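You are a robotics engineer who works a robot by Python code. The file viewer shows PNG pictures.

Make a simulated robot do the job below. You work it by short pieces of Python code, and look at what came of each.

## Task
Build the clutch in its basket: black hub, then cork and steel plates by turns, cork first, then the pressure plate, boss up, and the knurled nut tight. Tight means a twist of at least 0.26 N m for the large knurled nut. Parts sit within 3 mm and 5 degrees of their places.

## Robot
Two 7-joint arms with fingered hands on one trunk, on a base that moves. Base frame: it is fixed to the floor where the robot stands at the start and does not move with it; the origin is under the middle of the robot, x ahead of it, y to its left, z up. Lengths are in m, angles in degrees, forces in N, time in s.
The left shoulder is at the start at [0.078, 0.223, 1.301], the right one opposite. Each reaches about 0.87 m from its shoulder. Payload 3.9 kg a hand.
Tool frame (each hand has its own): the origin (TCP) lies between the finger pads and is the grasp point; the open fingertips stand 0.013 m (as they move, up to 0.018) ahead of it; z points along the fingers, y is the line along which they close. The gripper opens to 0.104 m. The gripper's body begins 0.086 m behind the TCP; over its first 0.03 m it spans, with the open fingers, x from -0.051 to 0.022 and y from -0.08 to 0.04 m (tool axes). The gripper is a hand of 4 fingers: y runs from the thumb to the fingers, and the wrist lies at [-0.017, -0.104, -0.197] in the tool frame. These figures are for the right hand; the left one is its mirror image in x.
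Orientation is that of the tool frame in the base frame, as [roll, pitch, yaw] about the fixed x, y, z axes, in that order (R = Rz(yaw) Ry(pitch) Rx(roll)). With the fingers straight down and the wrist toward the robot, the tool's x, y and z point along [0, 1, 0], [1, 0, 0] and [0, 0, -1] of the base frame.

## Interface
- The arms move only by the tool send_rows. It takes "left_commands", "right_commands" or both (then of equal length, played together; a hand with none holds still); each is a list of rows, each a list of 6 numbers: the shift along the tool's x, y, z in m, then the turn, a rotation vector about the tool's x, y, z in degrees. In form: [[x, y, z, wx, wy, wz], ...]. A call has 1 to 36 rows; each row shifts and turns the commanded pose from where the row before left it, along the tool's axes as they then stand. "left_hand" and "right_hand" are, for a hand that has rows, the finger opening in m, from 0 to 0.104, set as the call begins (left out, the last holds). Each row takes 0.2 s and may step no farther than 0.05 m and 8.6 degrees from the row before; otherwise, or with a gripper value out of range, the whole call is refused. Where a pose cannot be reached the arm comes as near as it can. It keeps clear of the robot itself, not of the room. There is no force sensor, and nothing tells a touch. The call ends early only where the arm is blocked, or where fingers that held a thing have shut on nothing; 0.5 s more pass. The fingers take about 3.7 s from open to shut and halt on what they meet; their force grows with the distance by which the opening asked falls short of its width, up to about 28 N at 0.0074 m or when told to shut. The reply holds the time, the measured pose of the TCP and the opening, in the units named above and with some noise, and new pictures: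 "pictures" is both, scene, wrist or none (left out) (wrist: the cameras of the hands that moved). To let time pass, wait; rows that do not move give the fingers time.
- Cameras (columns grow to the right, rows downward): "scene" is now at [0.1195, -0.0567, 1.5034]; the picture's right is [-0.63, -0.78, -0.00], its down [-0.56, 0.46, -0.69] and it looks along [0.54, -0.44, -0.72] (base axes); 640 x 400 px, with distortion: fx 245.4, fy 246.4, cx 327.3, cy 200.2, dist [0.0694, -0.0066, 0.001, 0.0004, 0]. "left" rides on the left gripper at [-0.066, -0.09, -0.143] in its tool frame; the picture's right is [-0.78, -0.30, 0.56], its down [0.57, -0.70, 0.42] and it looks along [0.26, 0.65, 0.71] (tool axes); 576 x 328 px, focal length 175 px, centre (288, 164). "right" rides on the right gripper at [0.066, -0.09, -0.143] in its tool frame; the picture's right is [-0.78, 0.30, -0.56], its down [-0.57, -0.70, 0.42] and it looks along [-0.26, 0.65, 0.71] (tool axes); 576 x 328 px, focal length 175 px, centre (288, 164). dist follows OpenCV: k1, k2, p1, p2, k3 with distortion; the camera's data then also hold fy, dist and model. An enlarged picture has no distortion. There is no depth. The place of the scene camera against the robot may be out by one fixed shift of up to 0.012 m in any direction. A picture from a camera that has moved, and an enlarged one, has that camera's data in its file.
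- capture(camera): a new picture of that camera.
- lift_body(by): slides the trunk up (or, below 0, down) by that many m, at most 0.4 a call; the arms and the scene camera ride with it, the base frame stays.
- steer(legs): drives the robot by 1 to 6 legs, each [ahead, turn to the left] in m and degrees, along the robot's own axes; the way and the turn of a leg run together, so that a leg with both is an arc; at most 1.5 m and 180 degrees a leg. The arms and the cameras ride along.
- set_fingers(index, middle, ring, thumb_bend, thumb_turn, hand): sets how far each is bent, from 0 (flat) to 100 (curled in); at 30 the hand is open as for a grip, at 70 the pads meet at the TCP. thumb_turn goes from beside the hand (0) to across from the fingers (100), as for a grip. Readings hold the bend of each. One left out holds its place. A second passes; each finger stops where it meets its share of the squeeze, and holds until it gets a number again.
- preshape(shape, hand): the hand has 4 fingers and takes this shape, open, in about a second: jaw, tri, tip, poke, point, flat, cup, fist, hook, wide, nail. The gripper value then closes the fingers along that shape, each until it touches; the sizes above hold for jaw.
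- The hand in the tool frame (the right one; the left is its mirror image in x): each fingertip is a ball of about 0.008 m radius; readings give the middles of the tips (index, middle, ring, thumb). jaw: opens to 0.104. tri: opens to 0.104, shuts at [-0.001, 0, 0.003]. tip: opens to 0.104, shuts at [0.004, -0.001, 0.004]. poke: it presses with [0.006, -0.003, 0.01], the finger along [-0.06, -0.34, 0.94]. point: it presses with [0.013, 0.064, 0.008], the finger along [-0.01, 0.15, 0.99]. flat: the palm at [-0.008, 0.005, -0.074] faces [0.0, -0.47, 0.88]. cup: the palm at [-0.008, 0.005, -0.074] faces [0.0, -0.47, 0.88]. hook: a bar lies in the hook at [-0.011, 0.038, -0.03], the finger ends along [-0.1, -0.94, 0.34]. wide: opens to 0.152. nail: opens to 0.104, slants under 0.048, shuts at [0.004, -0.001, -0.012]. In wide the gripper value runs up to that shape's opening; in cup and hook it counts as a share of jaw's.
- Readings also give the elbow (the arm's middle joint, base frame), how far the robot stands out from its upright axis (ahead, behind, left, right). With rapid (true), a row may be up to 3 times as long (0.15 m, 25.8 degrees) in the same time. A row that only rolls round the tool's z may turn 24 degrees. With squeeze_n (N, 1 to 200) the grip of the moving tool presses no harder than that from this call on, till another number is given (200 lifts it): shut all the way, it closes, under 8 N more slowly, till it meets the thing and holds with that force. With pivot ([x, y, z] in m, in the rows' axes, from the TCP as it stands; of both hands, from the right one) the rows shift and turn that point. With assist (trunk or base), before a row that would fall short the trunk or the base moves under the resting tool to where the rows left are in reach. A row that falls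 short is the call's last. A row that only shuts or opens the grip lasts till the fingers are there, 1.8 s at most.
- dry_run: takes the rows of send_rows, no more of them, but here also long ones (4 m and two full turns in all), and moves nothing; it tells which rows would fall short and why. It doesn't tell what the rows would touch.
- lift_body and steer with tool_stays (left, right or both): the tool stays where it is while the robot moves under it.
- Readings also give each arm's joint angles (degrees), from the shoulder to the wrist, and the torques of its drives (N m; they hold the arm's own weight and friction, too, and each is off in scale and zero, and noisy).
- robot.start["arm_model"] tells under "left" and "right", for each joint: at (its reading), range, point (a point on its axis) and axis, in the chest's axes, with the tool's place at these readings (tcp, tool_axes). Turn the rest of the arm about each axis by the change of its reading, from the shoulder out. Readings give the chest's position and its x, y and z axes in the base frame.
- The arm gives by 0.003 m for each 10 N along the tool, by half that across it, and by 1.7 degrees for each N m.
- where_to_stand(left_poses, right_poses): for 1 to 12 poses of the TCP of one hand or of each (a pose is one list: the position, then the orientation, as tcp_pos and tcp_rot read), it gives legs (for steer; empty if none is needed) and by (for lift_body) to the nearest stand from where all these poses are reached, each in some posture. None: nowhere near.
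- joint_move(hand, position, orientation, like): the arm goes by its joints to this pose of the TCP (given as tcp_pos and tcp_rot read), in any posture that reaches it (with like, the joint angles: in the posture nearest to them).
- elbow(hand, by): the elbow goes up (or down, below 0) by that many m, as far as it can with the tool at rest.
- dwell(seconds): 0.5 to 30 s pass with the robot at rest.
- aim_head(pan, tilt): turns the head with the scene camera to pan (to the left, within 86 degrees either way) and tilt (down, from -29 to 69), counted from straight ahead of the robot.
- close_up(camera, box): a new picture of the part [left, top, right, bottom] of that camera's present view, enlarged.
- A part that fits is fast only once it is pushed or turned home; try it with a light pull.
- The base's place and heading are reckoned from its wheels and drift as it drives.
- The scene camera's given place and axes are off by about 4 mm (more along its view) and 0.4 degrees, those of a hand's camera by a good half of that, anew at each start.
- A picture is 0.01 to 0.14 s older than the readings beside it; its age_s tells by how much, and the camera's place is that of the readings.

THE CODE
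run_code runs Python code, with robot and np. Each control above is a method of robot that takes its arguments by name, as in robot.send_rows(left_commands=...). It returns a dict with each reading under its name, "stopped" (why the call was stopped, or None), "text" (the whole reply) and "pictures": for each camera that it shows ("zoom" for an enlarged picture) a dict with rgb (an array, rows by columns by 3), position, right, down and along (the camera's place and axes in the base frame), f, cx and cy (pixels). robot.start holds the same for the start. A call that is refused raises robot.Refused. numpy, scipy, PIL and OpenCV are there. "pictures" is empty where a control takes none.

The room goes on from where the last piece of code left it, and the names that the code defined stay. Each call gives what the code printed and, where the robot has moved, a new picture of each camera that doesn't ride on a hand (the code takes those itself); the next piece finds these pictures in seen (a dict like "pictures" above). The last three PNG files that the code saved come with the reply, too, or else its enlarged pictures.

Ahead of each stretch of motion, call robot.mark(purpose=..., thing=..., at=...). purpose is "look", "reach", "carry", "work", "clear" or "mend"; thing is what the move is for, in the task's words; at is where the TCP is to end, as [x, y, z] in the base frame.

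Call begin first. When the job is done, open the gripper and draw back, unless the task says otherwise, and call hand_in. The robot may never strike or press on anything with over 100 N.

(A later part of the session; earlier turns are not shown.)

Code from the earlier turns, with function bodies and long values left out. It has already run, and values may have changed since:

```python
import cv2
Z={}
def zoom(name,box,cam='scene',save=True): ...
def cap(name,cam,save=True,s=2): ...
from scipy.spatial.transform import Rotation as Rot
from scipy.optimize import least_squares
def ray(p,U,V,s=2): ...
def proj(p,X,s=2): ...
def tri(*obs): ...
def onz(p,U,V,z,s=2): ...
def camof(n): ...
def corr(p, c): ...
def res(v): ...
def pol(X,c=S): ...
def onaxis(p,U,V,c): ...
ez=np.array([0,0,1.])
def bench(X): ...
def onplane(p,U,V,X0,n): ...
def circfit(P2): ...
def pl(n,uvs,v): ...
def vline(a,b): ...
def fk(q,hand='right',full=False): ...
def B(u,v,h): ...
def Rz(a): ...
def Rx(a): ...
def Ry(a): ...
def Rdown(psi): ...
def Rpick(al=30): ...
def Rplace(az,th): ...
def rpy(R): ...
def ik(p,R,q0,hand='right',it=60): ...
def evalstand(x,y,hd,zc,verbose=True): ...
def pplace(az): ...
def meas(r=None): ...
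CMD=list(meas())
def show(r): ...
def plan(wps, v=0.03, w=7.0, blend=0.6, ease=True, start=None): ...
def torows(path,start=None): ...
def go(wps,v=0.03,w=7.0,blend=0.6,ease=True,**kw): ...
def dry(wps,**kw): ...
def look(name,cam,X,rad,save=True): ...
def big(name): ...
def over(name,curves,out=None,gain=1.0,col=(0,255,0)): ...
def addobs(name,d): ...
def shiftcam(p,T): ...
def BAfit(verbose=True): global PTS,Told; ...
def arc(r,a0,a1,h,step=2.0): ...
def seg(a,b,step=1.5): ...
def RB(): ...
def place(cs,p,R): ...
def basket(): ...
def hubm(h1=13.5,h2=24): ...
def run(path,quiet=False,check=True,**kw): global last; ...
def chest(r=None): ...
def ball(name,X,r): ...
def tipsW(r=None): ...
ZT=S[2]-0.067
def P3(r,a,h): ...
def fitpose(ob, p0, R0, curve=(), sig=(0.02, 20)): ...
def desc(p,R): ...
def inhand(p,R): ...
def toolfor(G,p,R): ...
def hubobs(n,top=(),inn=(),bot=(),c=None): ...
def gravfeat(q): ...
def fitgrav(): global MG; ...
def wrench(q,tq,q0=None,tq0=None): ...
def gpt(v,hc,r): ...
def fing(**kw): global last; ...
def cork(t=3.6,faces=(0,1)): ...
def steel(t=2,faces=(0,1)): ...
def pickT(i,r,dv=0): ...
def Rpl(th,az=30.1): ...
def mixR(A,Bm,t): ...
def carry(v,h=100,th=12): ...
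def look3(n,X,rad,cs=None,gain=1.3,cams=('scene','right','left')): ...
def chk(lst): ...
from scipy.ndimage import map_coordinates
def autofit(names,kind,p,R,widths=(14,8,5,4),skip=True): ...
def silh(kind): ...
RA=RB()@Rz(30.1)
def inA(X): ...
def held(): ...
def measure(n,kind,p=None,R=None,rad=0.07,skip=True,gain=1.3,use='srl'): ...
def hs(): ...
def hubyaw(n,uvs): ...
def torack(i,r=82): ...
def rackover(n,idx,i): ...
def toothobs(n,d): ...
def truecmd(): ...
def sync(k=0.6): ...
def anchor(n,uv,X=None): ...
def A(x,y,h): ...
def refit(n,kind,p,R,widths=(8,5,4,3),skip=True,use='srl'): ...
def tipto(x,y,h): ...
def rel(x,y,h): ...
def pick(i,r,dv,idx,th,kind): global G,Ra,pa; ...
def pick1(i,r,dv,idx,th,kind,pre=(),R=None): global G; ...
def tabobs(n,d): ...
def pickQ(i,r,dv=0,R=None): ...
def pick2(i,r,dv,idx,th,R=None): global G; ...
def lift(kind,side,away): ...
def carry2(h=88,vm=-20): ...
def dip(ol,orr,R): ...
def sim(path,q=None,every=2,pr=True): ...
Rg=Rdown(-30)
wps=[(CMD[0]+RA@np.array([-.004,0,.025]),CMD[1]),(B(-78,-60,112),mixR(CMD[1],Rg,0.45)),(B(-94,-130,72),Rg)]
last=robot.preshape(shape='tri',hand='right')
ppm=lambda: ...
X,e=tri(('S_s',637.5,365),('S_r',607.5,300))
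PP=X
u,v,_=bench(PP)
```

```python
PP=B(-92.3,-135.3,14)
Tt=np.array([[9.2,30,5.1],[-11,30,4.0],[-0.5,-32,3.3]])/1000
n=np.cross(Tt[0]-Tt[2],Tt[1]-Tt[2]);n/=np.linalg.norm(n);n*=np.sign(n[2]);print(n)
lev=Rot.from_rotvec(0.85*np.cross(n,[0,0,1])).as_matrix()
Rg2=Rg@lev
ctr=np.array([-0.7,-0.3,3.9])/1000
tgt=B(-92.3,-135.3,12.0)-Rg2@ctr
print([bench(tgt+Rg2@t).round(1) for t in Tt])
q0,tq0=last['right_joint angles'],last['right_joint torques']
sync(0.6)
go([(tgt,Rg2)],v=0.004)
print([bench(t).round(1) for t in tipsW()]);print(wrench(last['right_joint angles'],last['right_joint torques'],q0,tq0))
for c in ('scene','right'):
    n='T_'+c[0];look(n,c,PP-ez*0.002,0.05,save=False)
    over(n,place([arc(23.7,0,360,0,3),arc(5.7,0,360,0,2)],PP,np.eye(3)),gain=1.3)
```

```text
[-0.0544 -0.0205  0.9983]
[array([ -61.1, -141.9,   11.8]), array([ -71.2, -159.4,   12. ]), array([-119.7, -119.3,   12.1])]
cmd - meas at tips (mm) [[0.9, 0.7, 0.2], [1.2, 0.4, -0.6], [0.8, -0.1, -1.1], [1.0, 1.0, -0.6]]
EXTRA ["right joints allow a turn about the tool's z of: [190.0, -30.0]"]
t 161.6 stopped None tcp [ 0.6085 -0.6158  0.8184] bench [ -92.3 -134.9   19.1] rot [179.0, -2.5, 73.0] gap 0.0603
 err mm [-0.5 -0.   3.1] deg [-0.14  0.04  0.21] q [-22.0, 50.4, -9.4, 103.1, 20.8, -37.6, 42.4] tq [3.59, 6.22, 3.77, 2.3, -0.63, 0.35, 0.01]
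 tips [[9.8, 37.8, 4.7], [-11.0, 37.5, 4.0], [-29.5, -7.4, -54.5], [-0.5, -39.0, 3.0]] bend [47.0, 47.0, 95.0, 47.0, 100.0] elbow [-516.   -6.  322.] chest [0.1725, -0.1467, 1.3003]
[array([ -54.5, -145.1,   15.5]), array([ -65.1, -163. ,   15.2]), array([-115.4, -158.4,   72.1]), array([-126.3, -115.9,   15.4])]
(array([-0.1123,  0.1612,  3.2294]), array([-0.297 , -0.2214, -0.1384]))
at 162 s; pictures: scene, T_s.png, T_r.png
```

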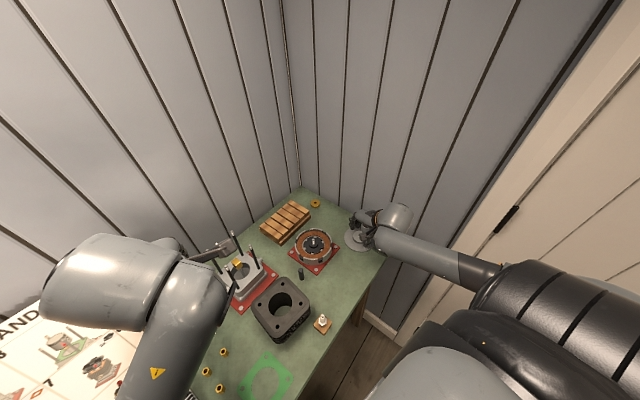

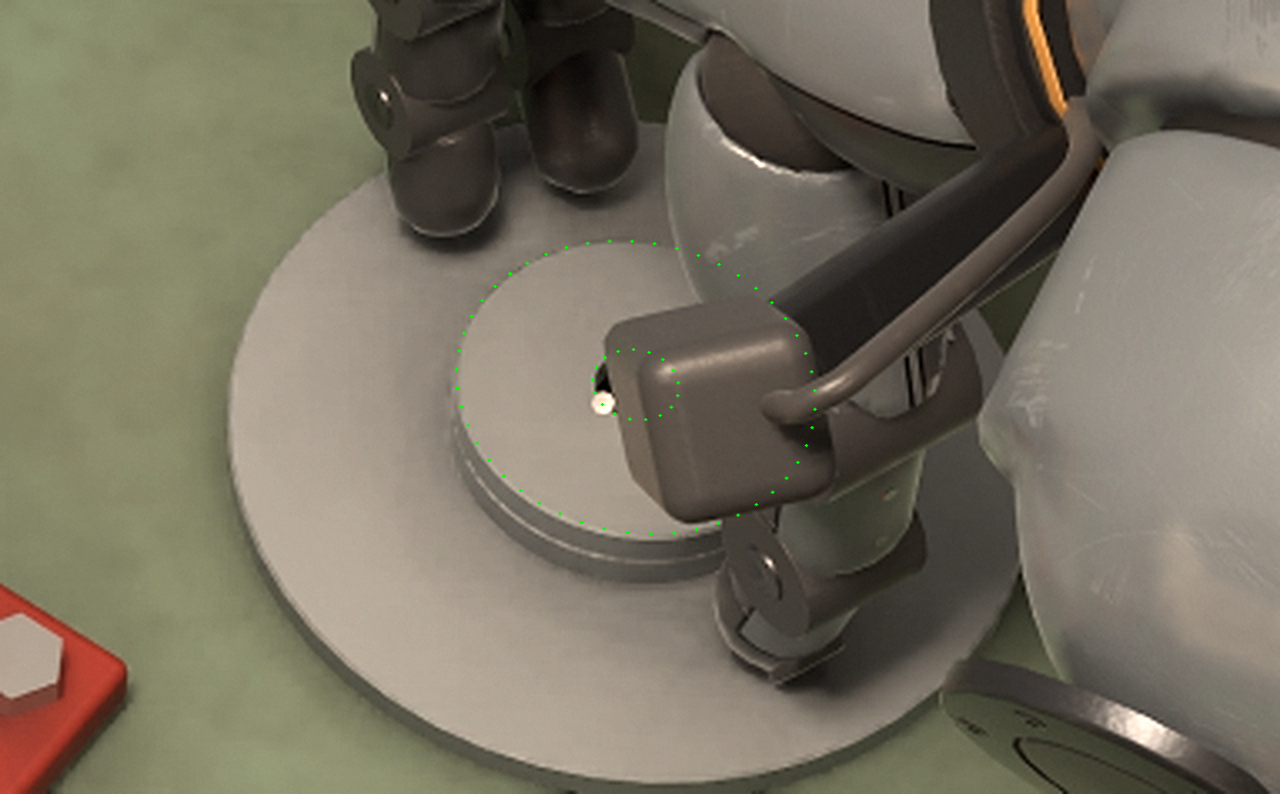

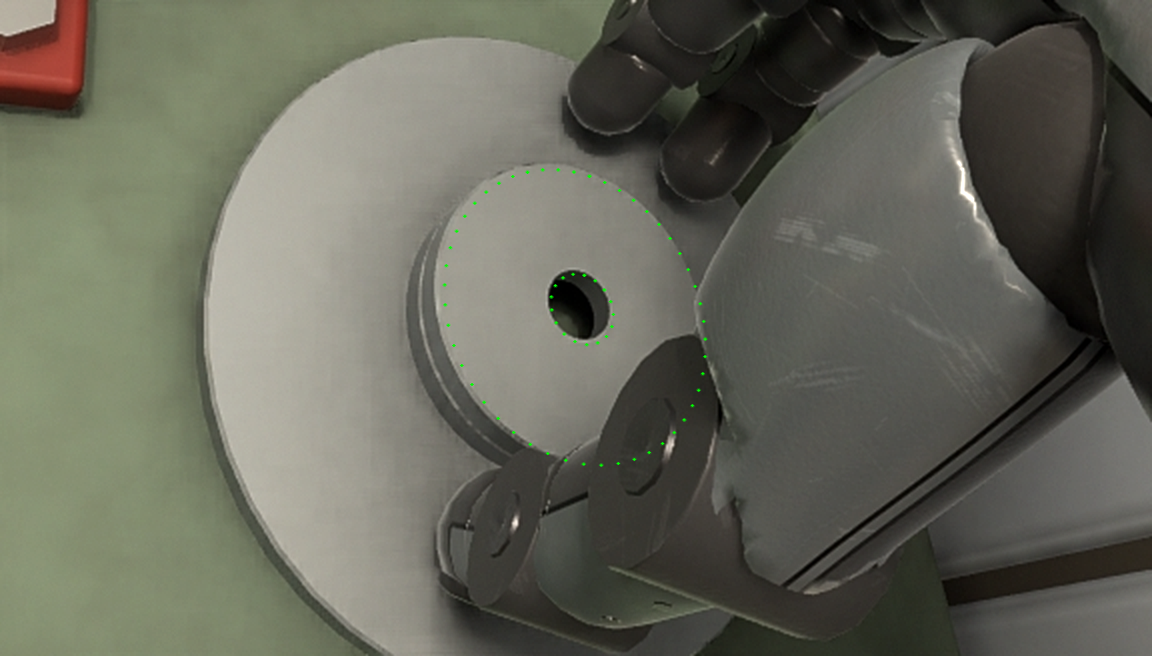

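```python
run([tuple(CMD)],right_hand=0.0,squeeze_n=16)
print([bench(t).round(1) for t in tipsW()]);print(wrench(last['right_joint angles'],last['right_joint torques'],q0,tq0))
for c in ('scene','right'):
    n='T_'+c[0];look(n,c,PP-ez*0.002,0.05,save=False)
    over(n,place([arc(23.7,0,360,0,3),arc(5.7,0,360,0,2)],PP,np.eye(3)),gain=1.3)
```

```text
EXTRA ["right joints allow a turn about the tool's z of: [190.0, -30.0]"]
t 164.1 stopped None tcp [ 0.6081 -0.6156  0.8182] bench [ -92.7 -134.6   18.9] rot [179.2, -2.5, 73.0] gap 0.0372
 err mm [-0.9  0.2  2.9] deg [-0.08  0.23  0.22] q [-21.8, 50.6, -9.5, 103.1, 21.2, -37.9, 42.3] tq [3.79, 5.87, 4.42, 2.27, -0.87, 0.67, 0.07]
 tips [[9.2, 25.0, 3.6], [-10.9, 22.6, 4.5], [-29.4, -6.9, -59.1], [-0.2, -30.3, 2.7]] bend [57.0, 59.0, 98.0, 54.0, 100.0] elbow [-513.   -8.  321.] chest [0.1721, -0.1465, 1.3002]
[array([ -66.3, -138.9,   16. ]), array([ -78.3, -155.2,   14.2]), array([-115.2, -158.5,   76.5]), array([-119. , -119.6,   15.7])]
(array([0.2319, 0.061 , 3.872 ]), array([0.1294, 0.3833, 0.0483]))
at 164 s; pictures: scene, T_s.png, T_r.png
```

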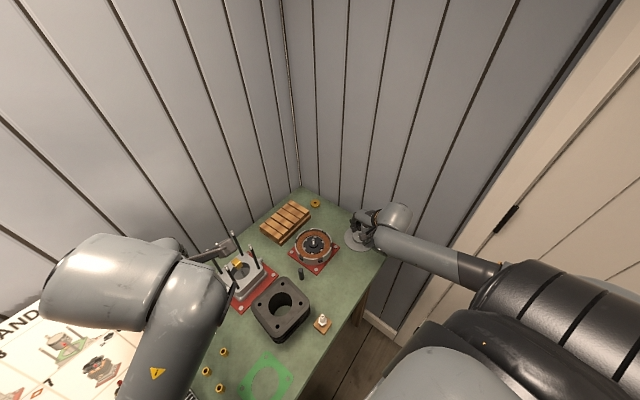

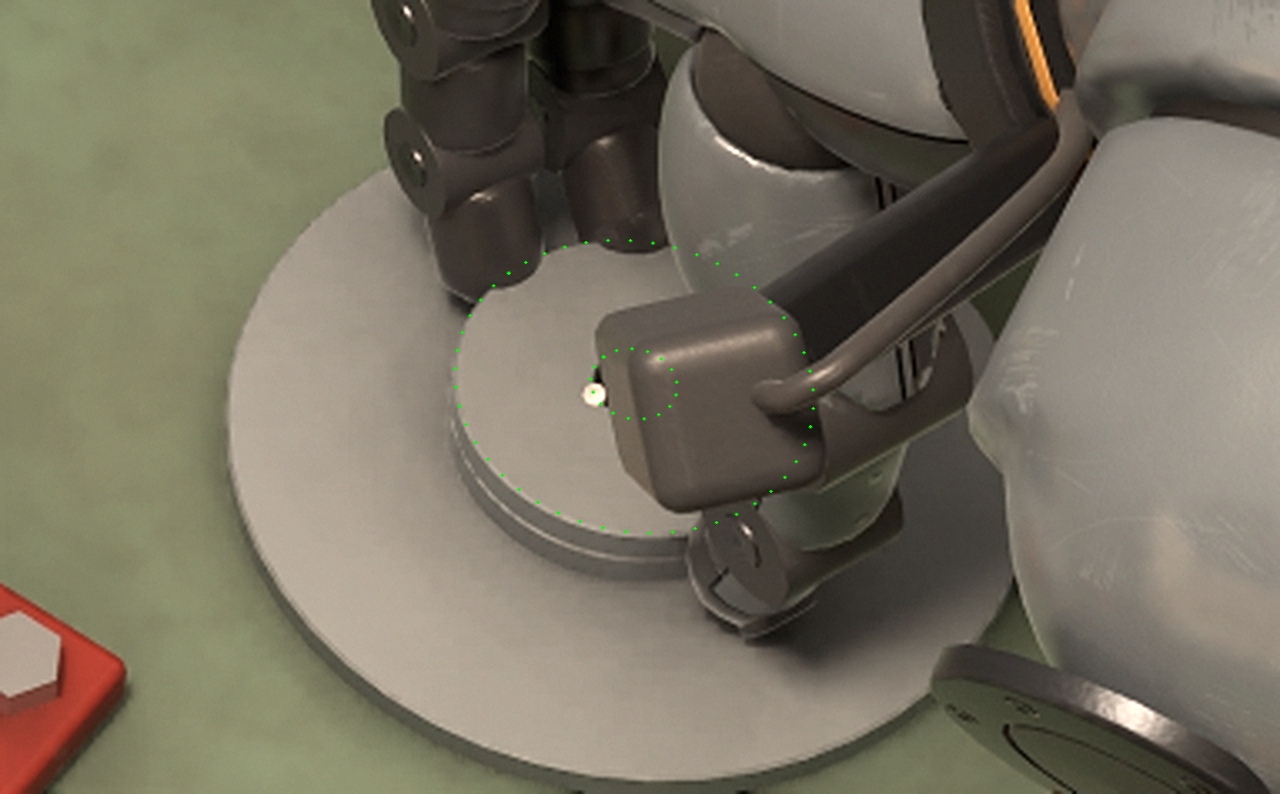

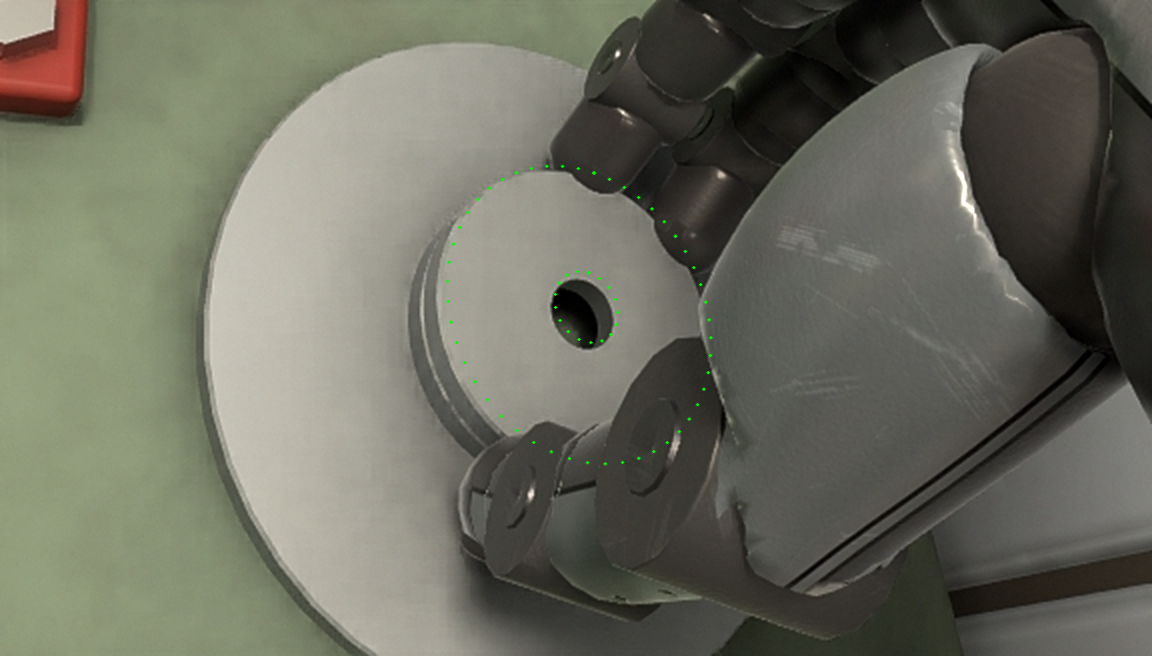

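```python
G=inhand(PP,RB())
robot.mark(purpose='carry',thing='pressure plate',at=list(map(float,B(0,0,58))))
go([(CMD[0]+ez*0.018,CMD[1])],v=0.006)
print([bench(t).round(1) for t in tipsW()]);print(wrench(last['right_joint angles'],last['right_joint torques'],q0,tq0))
p,R=held()
ppm=lambda:[arc(53.3,0,360,-10,4),arc(23.7,0,360,0,3),arc(5.7,0,360,0,2)]
for c in ('scene','right'):
    n='U_'+c[0];look(n,c,p-ez*0.004,0.065,save=False)
    over(n,place(ppm(),p,R),gain=1.3)
```

```text
EXTRA ["right joints allow a turn about the tool's z of: [200.0, -30.0]"]
t 165.5 stopped None tcp [ 0.6092 -0.6143  0.8321] bench [ -91.3 -133.6   32.8] rot [178.9, -2.5, 72.9] gap 0.036
 err mm [ 0.2  1.5 -1.2] deg [-0.17 -0.05  0.1 ] q [-22.9, 51.5, -8.1, 105.8, 21.6, -39.4, 42.8] tq [4.42, 7.09, 6.29, 3.01, -1.07, 0.89, 0.05]
 tips [[9.2, 25.0, 3.6], [-10.9, 22.6, 4.5], [-30.2, -3.6, -64.2], [-0.7, -31.3, 2.8]] bend [57.0, 58.0, 100.0, 56.0, 100.0] elbow [-519.  -11.  328.] chest [0.1727, -0.1473, 1.3005]
[array([ -64.9, -138. ,   30.1]), array([ -77. , -154.2,   28.2]), array([-111.9, -159.8,   95.5]), array([-118.7, -118.5,   29.3])]
(array([ 2.6934,  1.5521, -1.6962]), array([-0.4222,  0.4379, -0.3355]))
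at 166 s; pictures: scene, U_s.png, U_r.png
```

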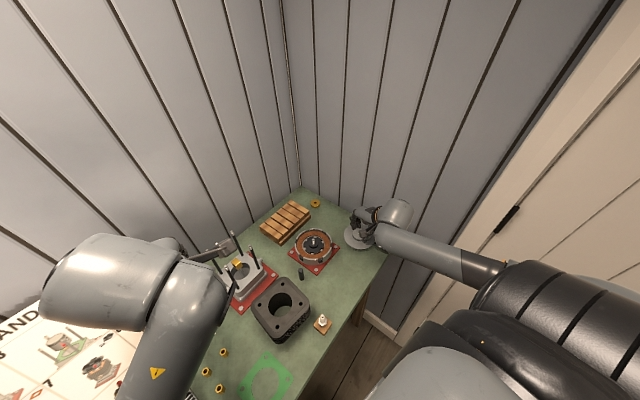

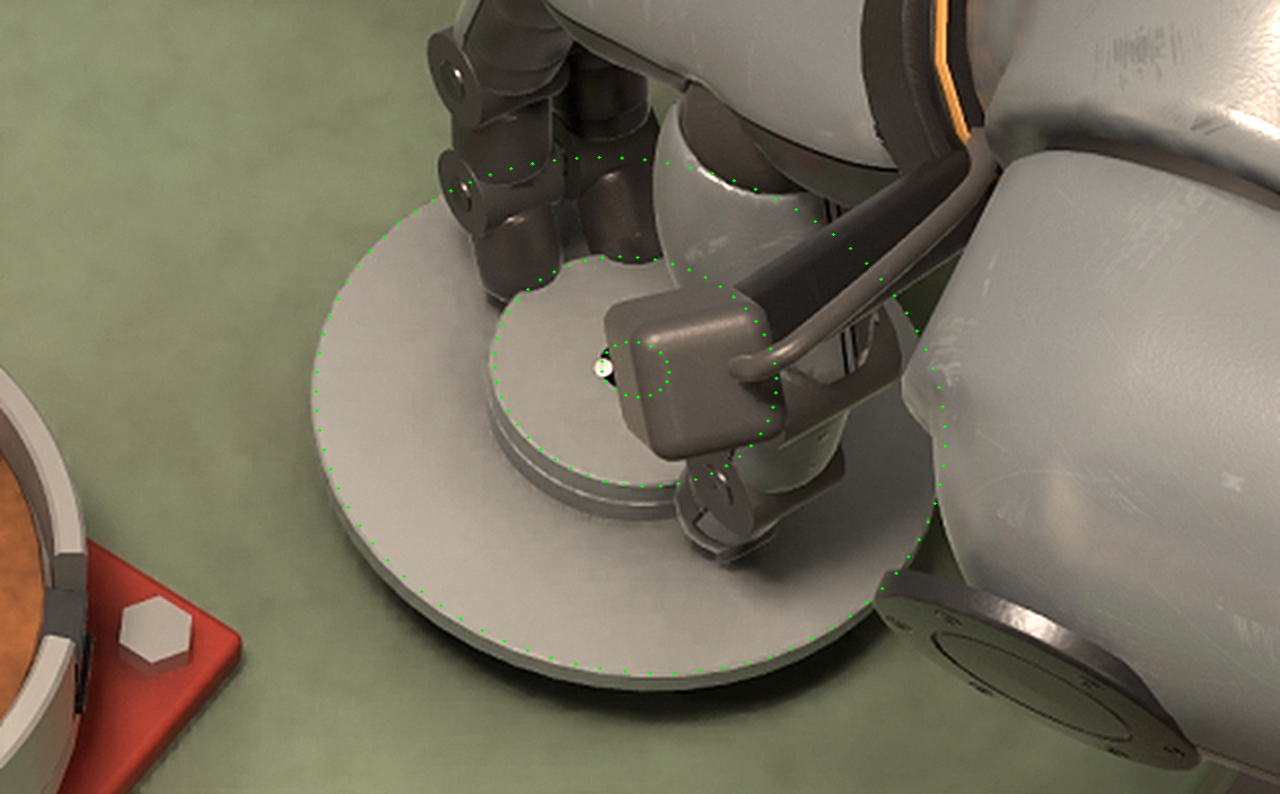

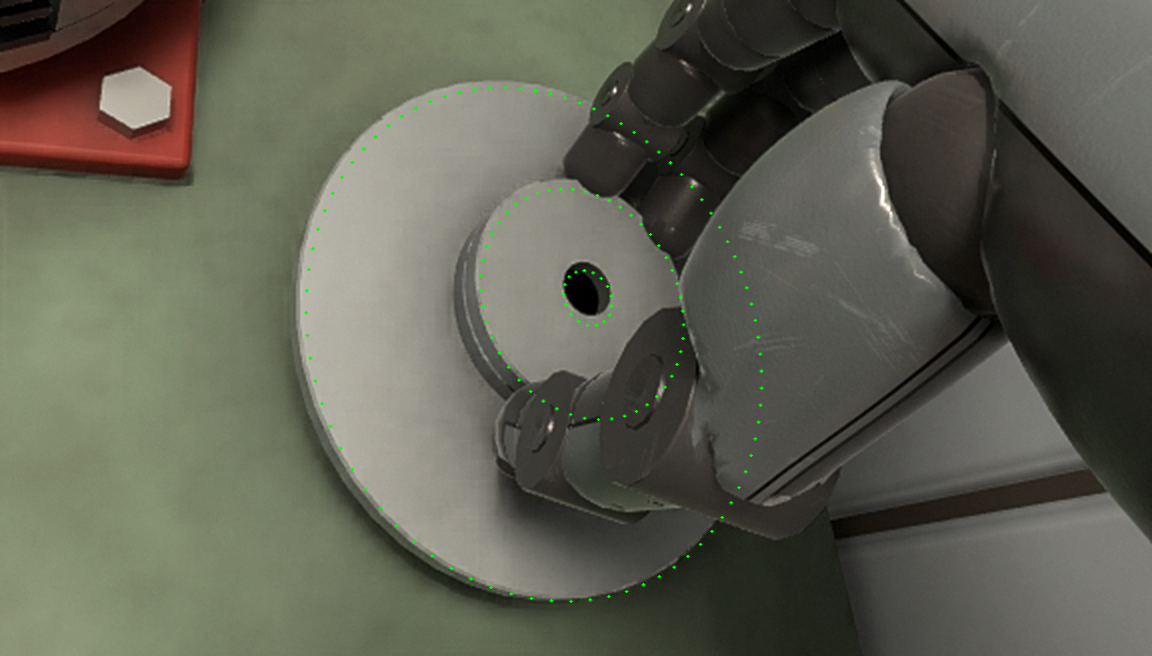

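```python
BOLT1,e=tri(('Q_s',259,501),('Q_l',72,452),('Q_r',340,133));print(bench(BOLT1),e)
Rq=RB()@Rz(40)
wps=[toolfor(G,B(-85,-124,80),RB()@Rz(5))+(0.018,),toolfor(G,B(-55,-80,97),RB()@Rz(17))+(0.02,),toolfor(G,B(0,0,93),Rq)+(0.02,),toolfor(G,B(0,0,78),Rq)+(0.006,)]
dry(wps,v=0.02,w=5)
go(wps,v=0.02,w=5)
p,R=held();desc(p,R)
look3('V_',p-ez*0.02,0.085,cs=place(ppm(),p,R)+[BOLT1[None]])
```

```text
[ 112.51    -11.0315 -108.1014] [0.0137 0.0196 0.0221]
15 rows: every row is in reach
right fingertips at the last pose, as now bent (base frame): [[0.687, -0.445, 0.879], [0.693, -0.464, 0.878], [0.676, -0.495, 0.945], [0.64, -0.476, 0.878]]
EXTRA ["right joints allow a turn about the tool's z of: [150.0, -190.0]"]
t 169.0 stopped None tcp [ 0.6664 -0.4632  0.8817] bench [-2.1  1.1 82.4] rot [179.0, -2.5, 112.9] gap 0.0359
 err mm [-1.6  0.5 -0.5] deg [ 0.08 -0.18 -0.11] q [-2.9, 66.2, -26.5, 113.9, 49.2, -37.9, 13.8] tq [9.43, 6.3, 6.91, 2.13, -1.05, 1.02, 0.04]
 tips [[9.2, 25.0, 3.6], [-10.9, 22.6, 4.5], [-30.2, -3.6, -64.2], [-0.7, -31.3, 2.8]] bend [57.0, 58.0, 100.0, 56.0, 100.0] elbow [-442.  -72.  371.] chest [0.1728, -0.1473, 1.3001]
bench [-1.4  0.8 77.5] rpy in bench [-0.1 -0.2 39.9]
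at 169 s; pictures: scene, V_s.png, V_r.png, V_l.png
```

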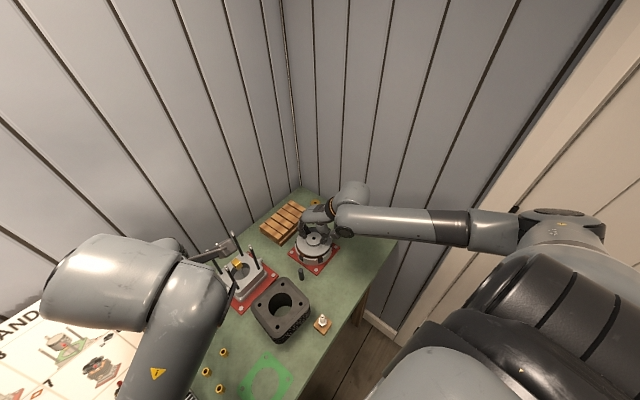

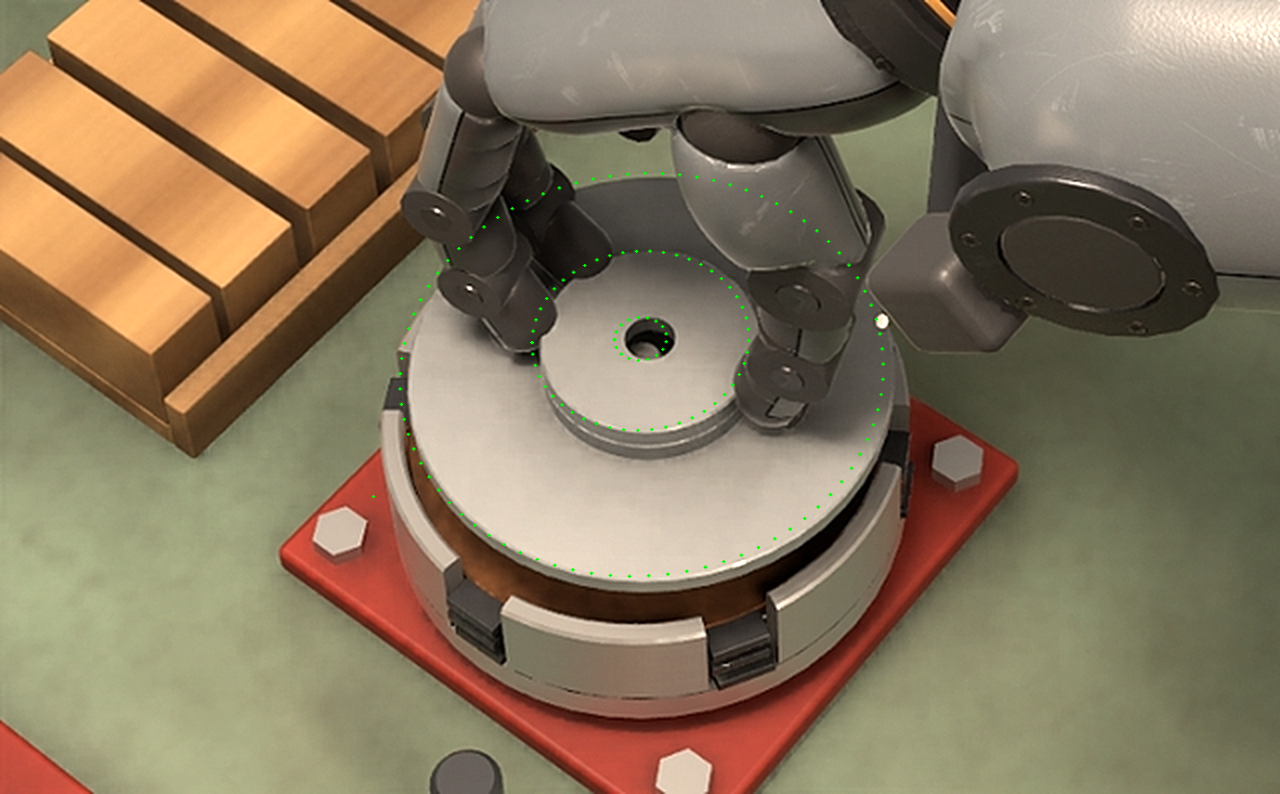

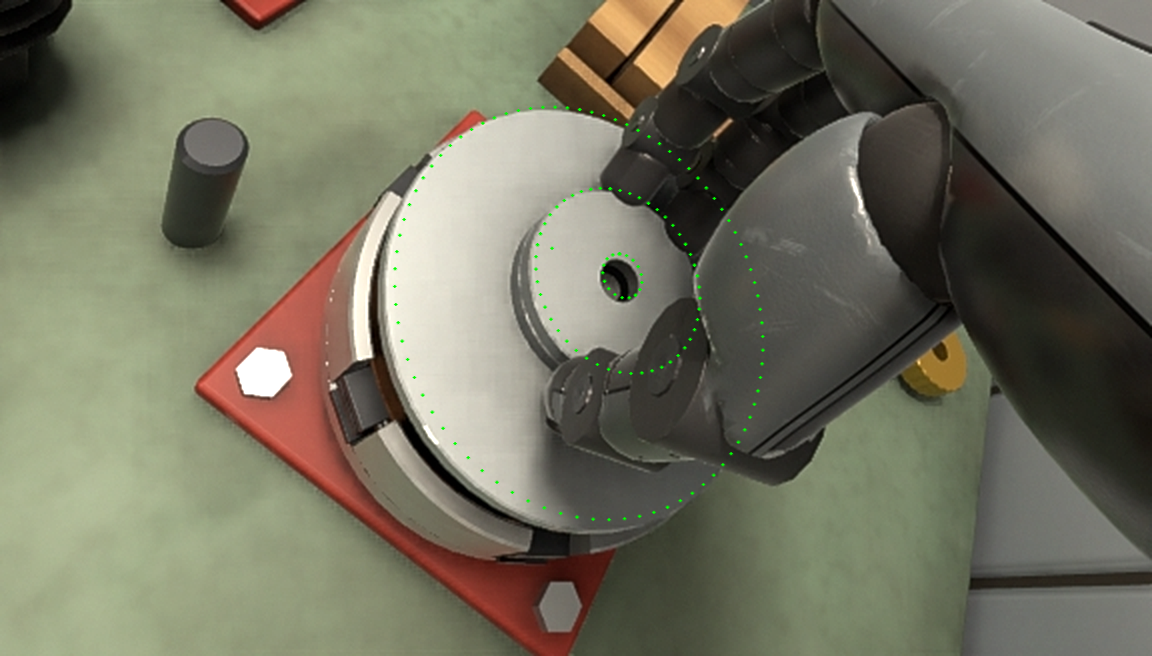

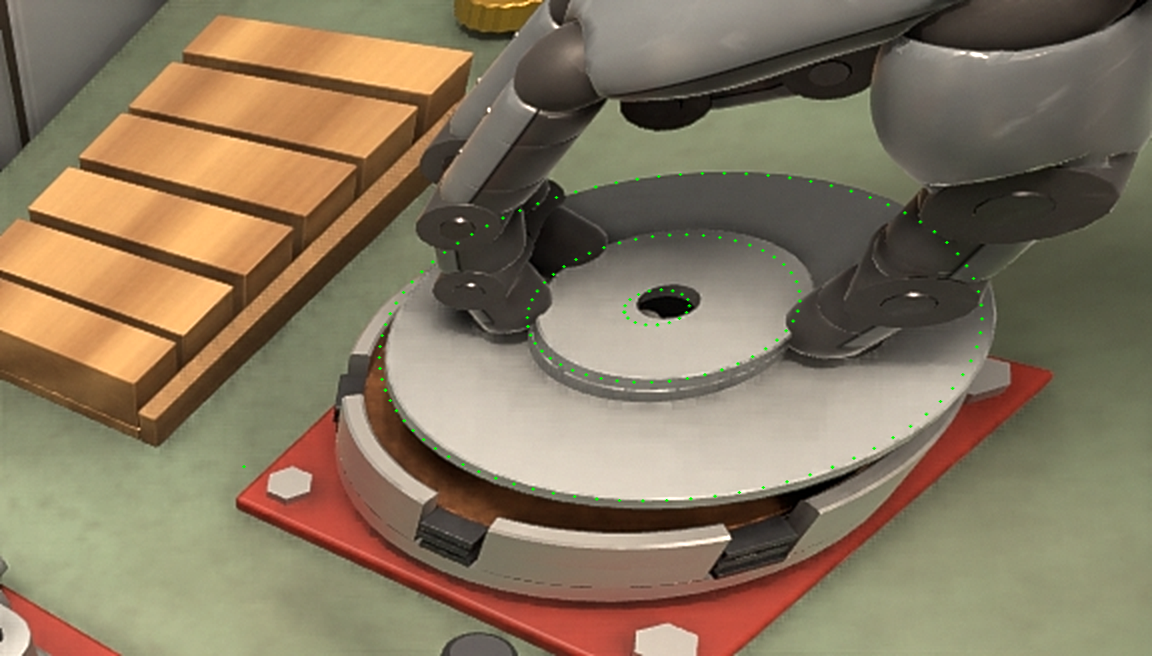

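```python
BOLT1,e=tri(('Q_s',259,501),('Q_l',72,452));print(bench(BOLT1),e)
anchor('V_s',(340,531),BOLT1);anchor('V_l',(289,482),BOLT1)
BOLT2,e=tri(('V_s',684,774),('Q_r',893,347));print(bench(BOLT2),e)
anchor('V_r',(263.5,373),BOLT2)
X,e=tri(('V_s',650,339),('V_r',619.5,280.5),('V_l',668,302));print('hole',bench(X),e)
for c in ('scene','right','left'):
    n='W_'+c[0];look(n,c,X,0.025,save=False);over(n,[],gain=1.6)
```

```text
[50.5023 51.449  12.4753] [0.0003 0.0003]
V_s shift [ 0.2  0.7 -0.4]
V_l shift [-0.8  1.9 -1.2]
[-51.6132  50.9178  12.2657] [0.0004 0.0004]
V_r shift [0.3 0.2 0.1]
hole [-4.4957  1.8912 79.5687] [0.0002 0.0002 0.0004]
at 169 s; pictures: W_s.png, W_r.png, W_l.png
```

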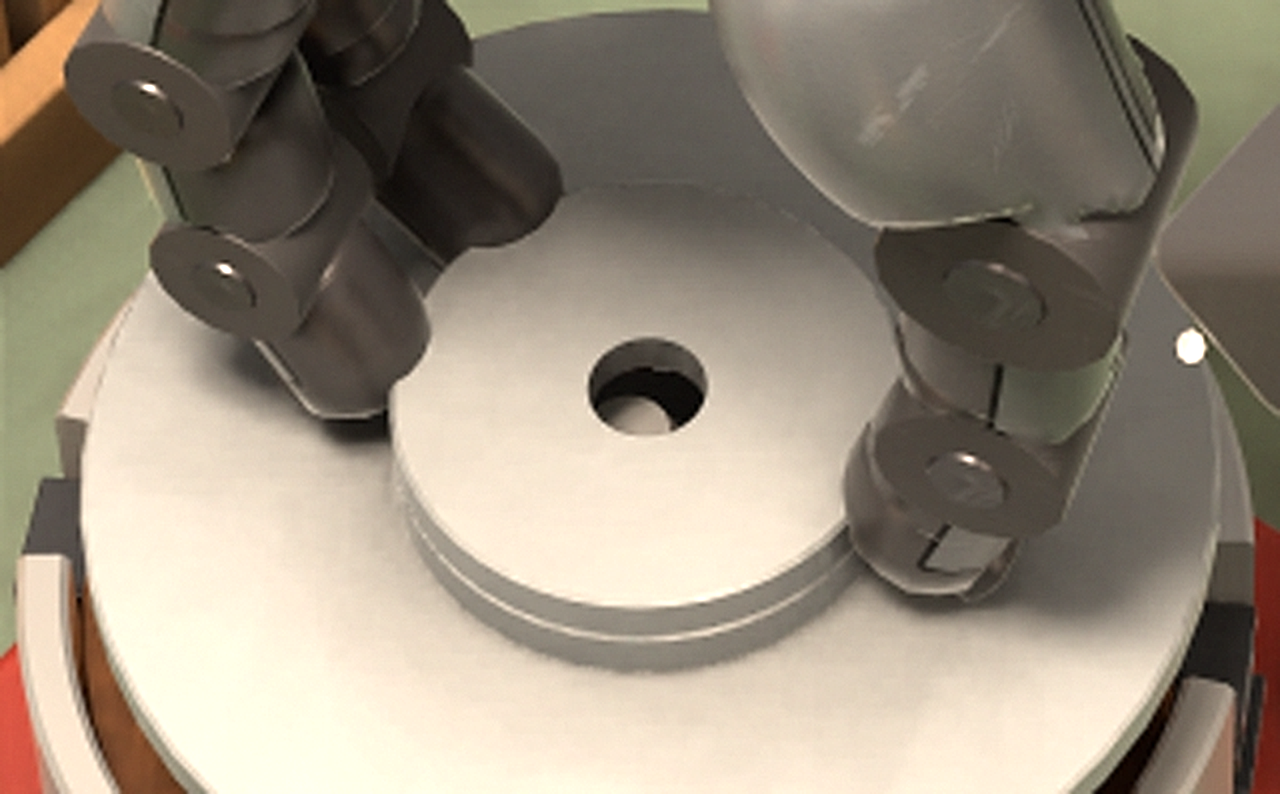

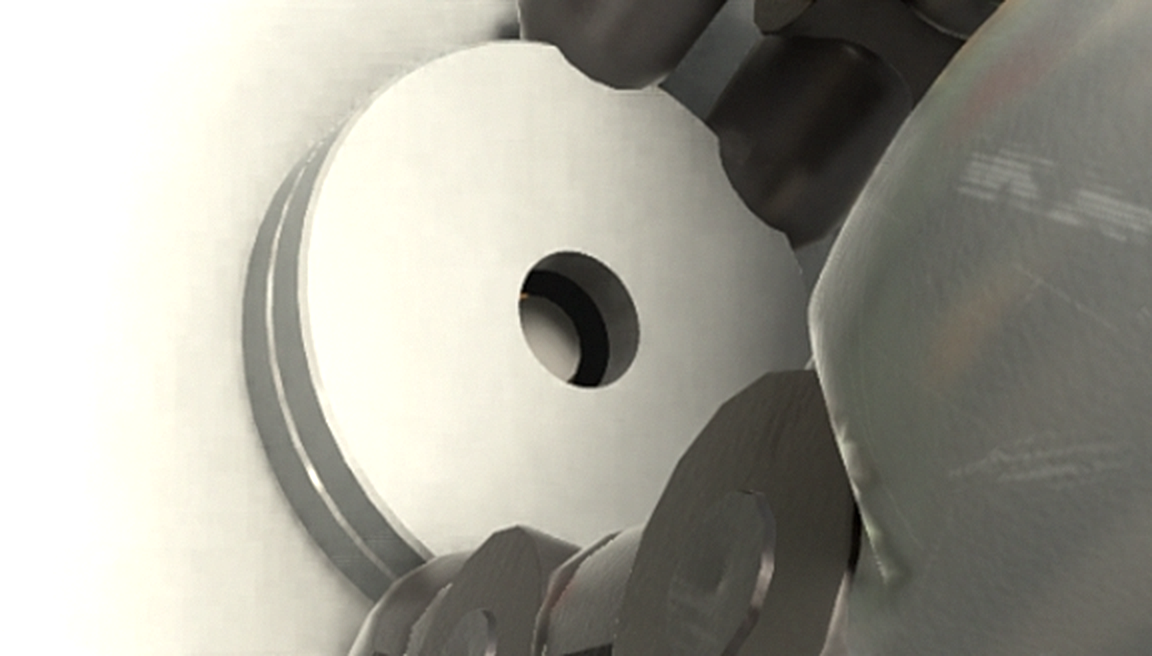

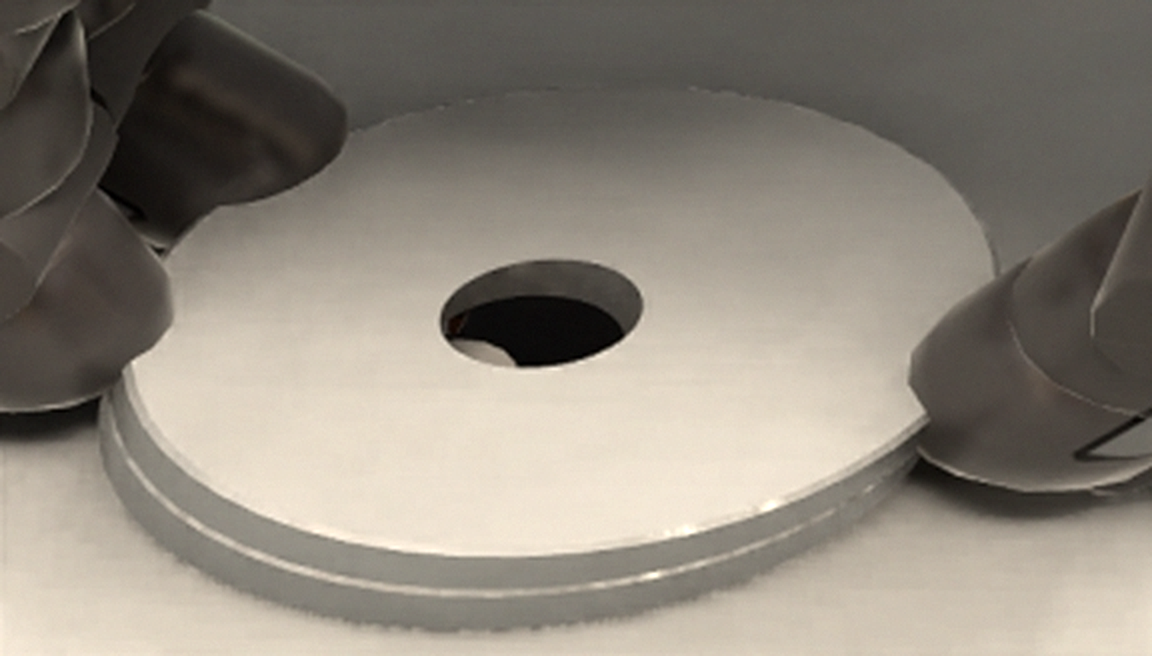

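```python
def circauto(names,circs,p,R,widths=(10,6,4,3),fixR=False):
    ims={n:cv2.GaussianBlur(Z[n]['rgb'].astype(float),(0,0),0.7) for n in names}
    for wd in widths:
        D=[]
        for n in names:
            for (r,hfar,hnear,step) in circs:
                P=arc(r,0,360,hfar,step);N=P*[1,1,0]/r
                view=(Z[n]['position']-(p+P@R.T/1000))@R
                Q=P.copy();Q[:,2]=np.where((view*N).sum(1)>0,hnear,hfar)
                a=proj(n,p+Q@R.T/1000);T=np.cross([0,0,1],N);tg=proj(n,p+(Q+0.1*T)@R.T/1000)-a;nn=np.c_[-tg[:,1],tg[:,0]];nn/=np.linalg.norm(nn,axis=1)[:,None]
                ss=np.arange(-wd-1,wd+1.01,0.5);U=(a[:,None,:]+ss[None,:,None]*nn[:,None,:])/2-0.5
                I=np.stack([map_coordinates(ims[n][...,c],[U[...,1],U[...,0]],order=1,mode='nearest') for c in range(3)],-1)
                g=np.linalg.norm(I[:,4:]-I[:,:-4],axis=2);j=g.argmax(1);h,w=ims[n].shape[:2]
                ok=(g.max(1)>5)&(j>0)&(j<g.shape[1]-1)&(a[:,0]>5)&(a[:,1]>5)&(a[:,0]<2*w-5)&(a[:,1]<2*h-5)
                if ok.any(): D.append((n,Q[ok],(a+nn*ss[2:-2][j][:,None])[ok],nn[ok]))
        def res(v):
            R2=R@Rot.from_rotvec([v[3],v[4],0]).as_matrix()
            return np.concatenate([((proj(n,p+v[:3]+Q@R2.T/1000)-b)*nn).sum(1) for n,Q,b,nn in D])
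        s=least_squares(res,np.zeros(5),x_scale=[.001]*3+[.02]*2,loss='cauchy',f_scale=max(1.2,wd/4))
        p=p+s.x[:3];R=R@Rot.from_rotvec([s.x[3],s.x[4],0]).as_matrix()
    print('n',len(s.fun),'med',np.median(np.abs(s.fun)).round(2),end=' ');desc(p,R)
    return p,R
PPC=[(53.3,-10,-10,2),(23.7,0,0,1.5),(5.7,0,0,0.7)]
p,R=circauto(['V_s','V_r','V_l'],PPC,X,held()[1])
for c in 'srl': over('V_'+c,place(ppm(),p,R),gain=1.2)
```

```text
n 629 med 0.97 bench [-4.6  2.  78.9] rpy in bench [-0.9 -0.1 39.9]
at 169 s; pictures: V_s.png, V_r.png, V_l.png
```

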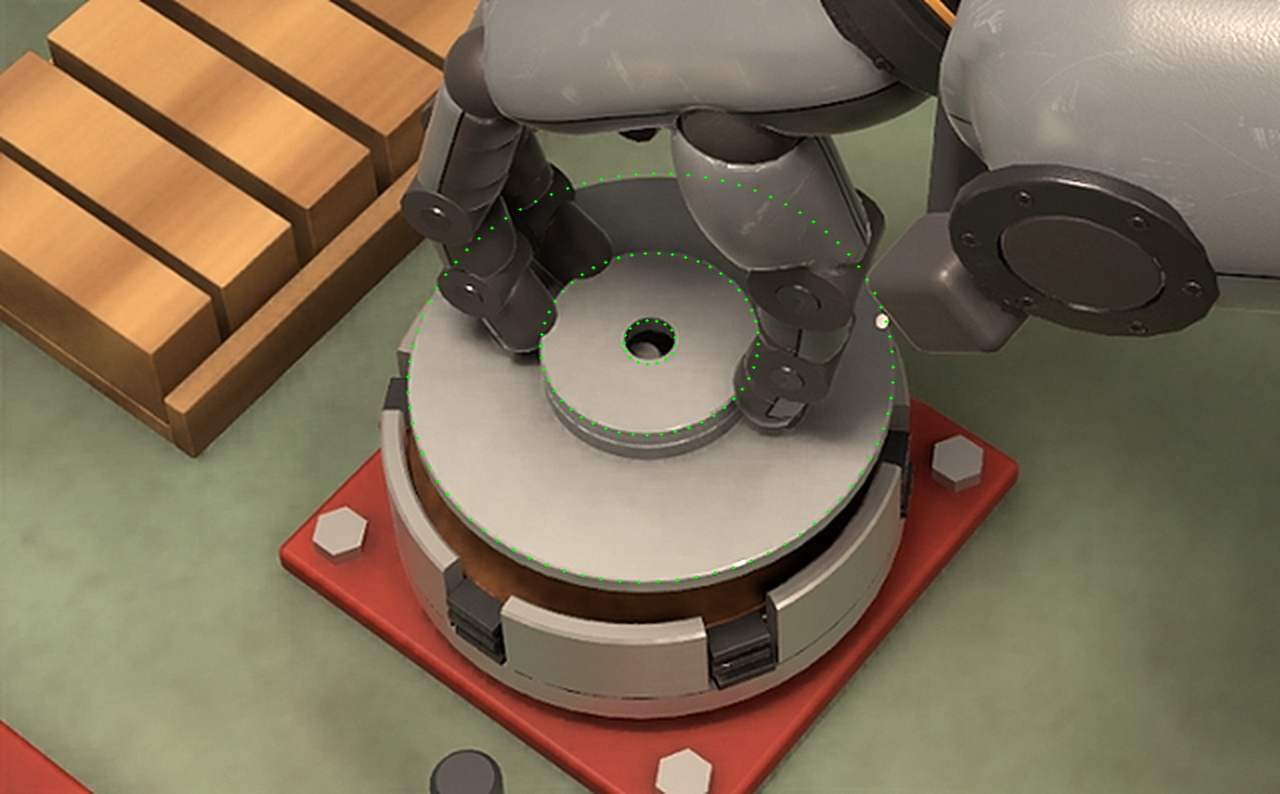

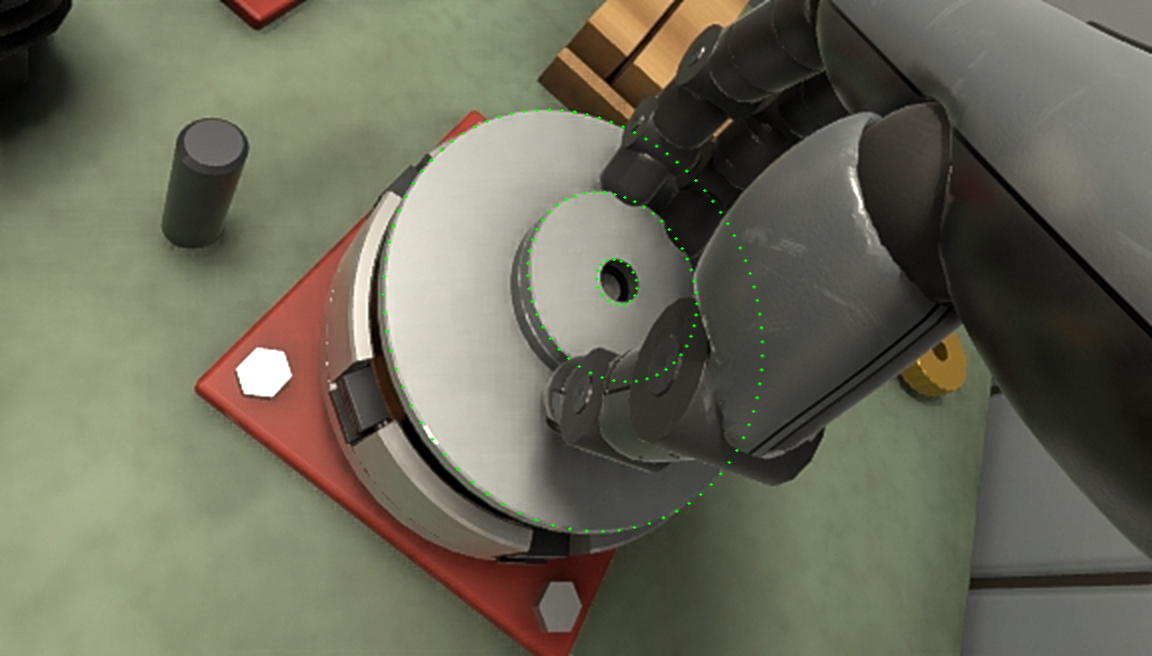

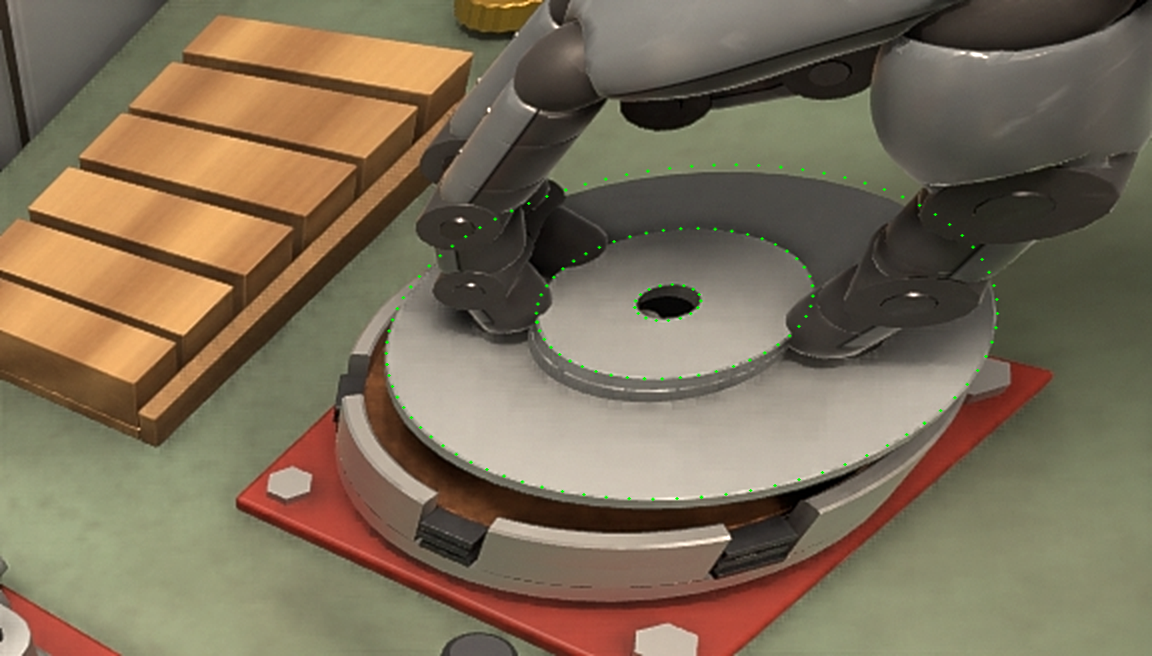

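```python
G=inhand(B(-4.5,1.9,79.3),held()[1]);sync(0.6)
go([toolfor(G,B(0,0,74),Rq)],v=0.004)
p,R=held();desc(p,R)
for c in ('scene','right','left'):
    n='W_'+c[0];look(n,c,p,0.02,save=False);over(n,[],gain=1.4)
```

```text
cmd - meas at tips (mm) [[1.3, -0.3, 0.1], [1.7, -0.1, 0.9], [1.1, 0.1, 0.2], [2.0, -0.4, -0.0]]
EXTRA ["right joints allow a turn about the tool's z of: [150.0, -190.0]"]
t 169.9 stopped None tcp [ 0.6715 -0.4641  0.8766] bench [ 2.6 -0.9 77.3] rot [179.2, -2.5, 113.4] gap 0.0359
 err mm [ 0.3 -0.1  0.2] deg [-0.   0.   0.4] q [-1.6, 65.6, -27.4, 112.4, 50.1, -37.5, 12.3] tq [8.72, 6.45, 6.8, 2.48, -1.05, 1.04, 0.11]
 tips [[9.2, 25.0, 3.6], [-10.9, 22.6, 4.5], [-30.2, -3.6, -64.2], [-0.7, -31.3, 2.8]] bend [57.0, 58.0, 100.0, 56.0, 100.0] elbow [-437.  -67.  367.] chest [0.1731, -0.1473, 1.3001]
bench [ 0.3 -0.1 74.2] rpy in bench [ 0.   0.  40.4]
at 170 s; pictures: scene, W_s.png, W_r.png, W_l.png
```

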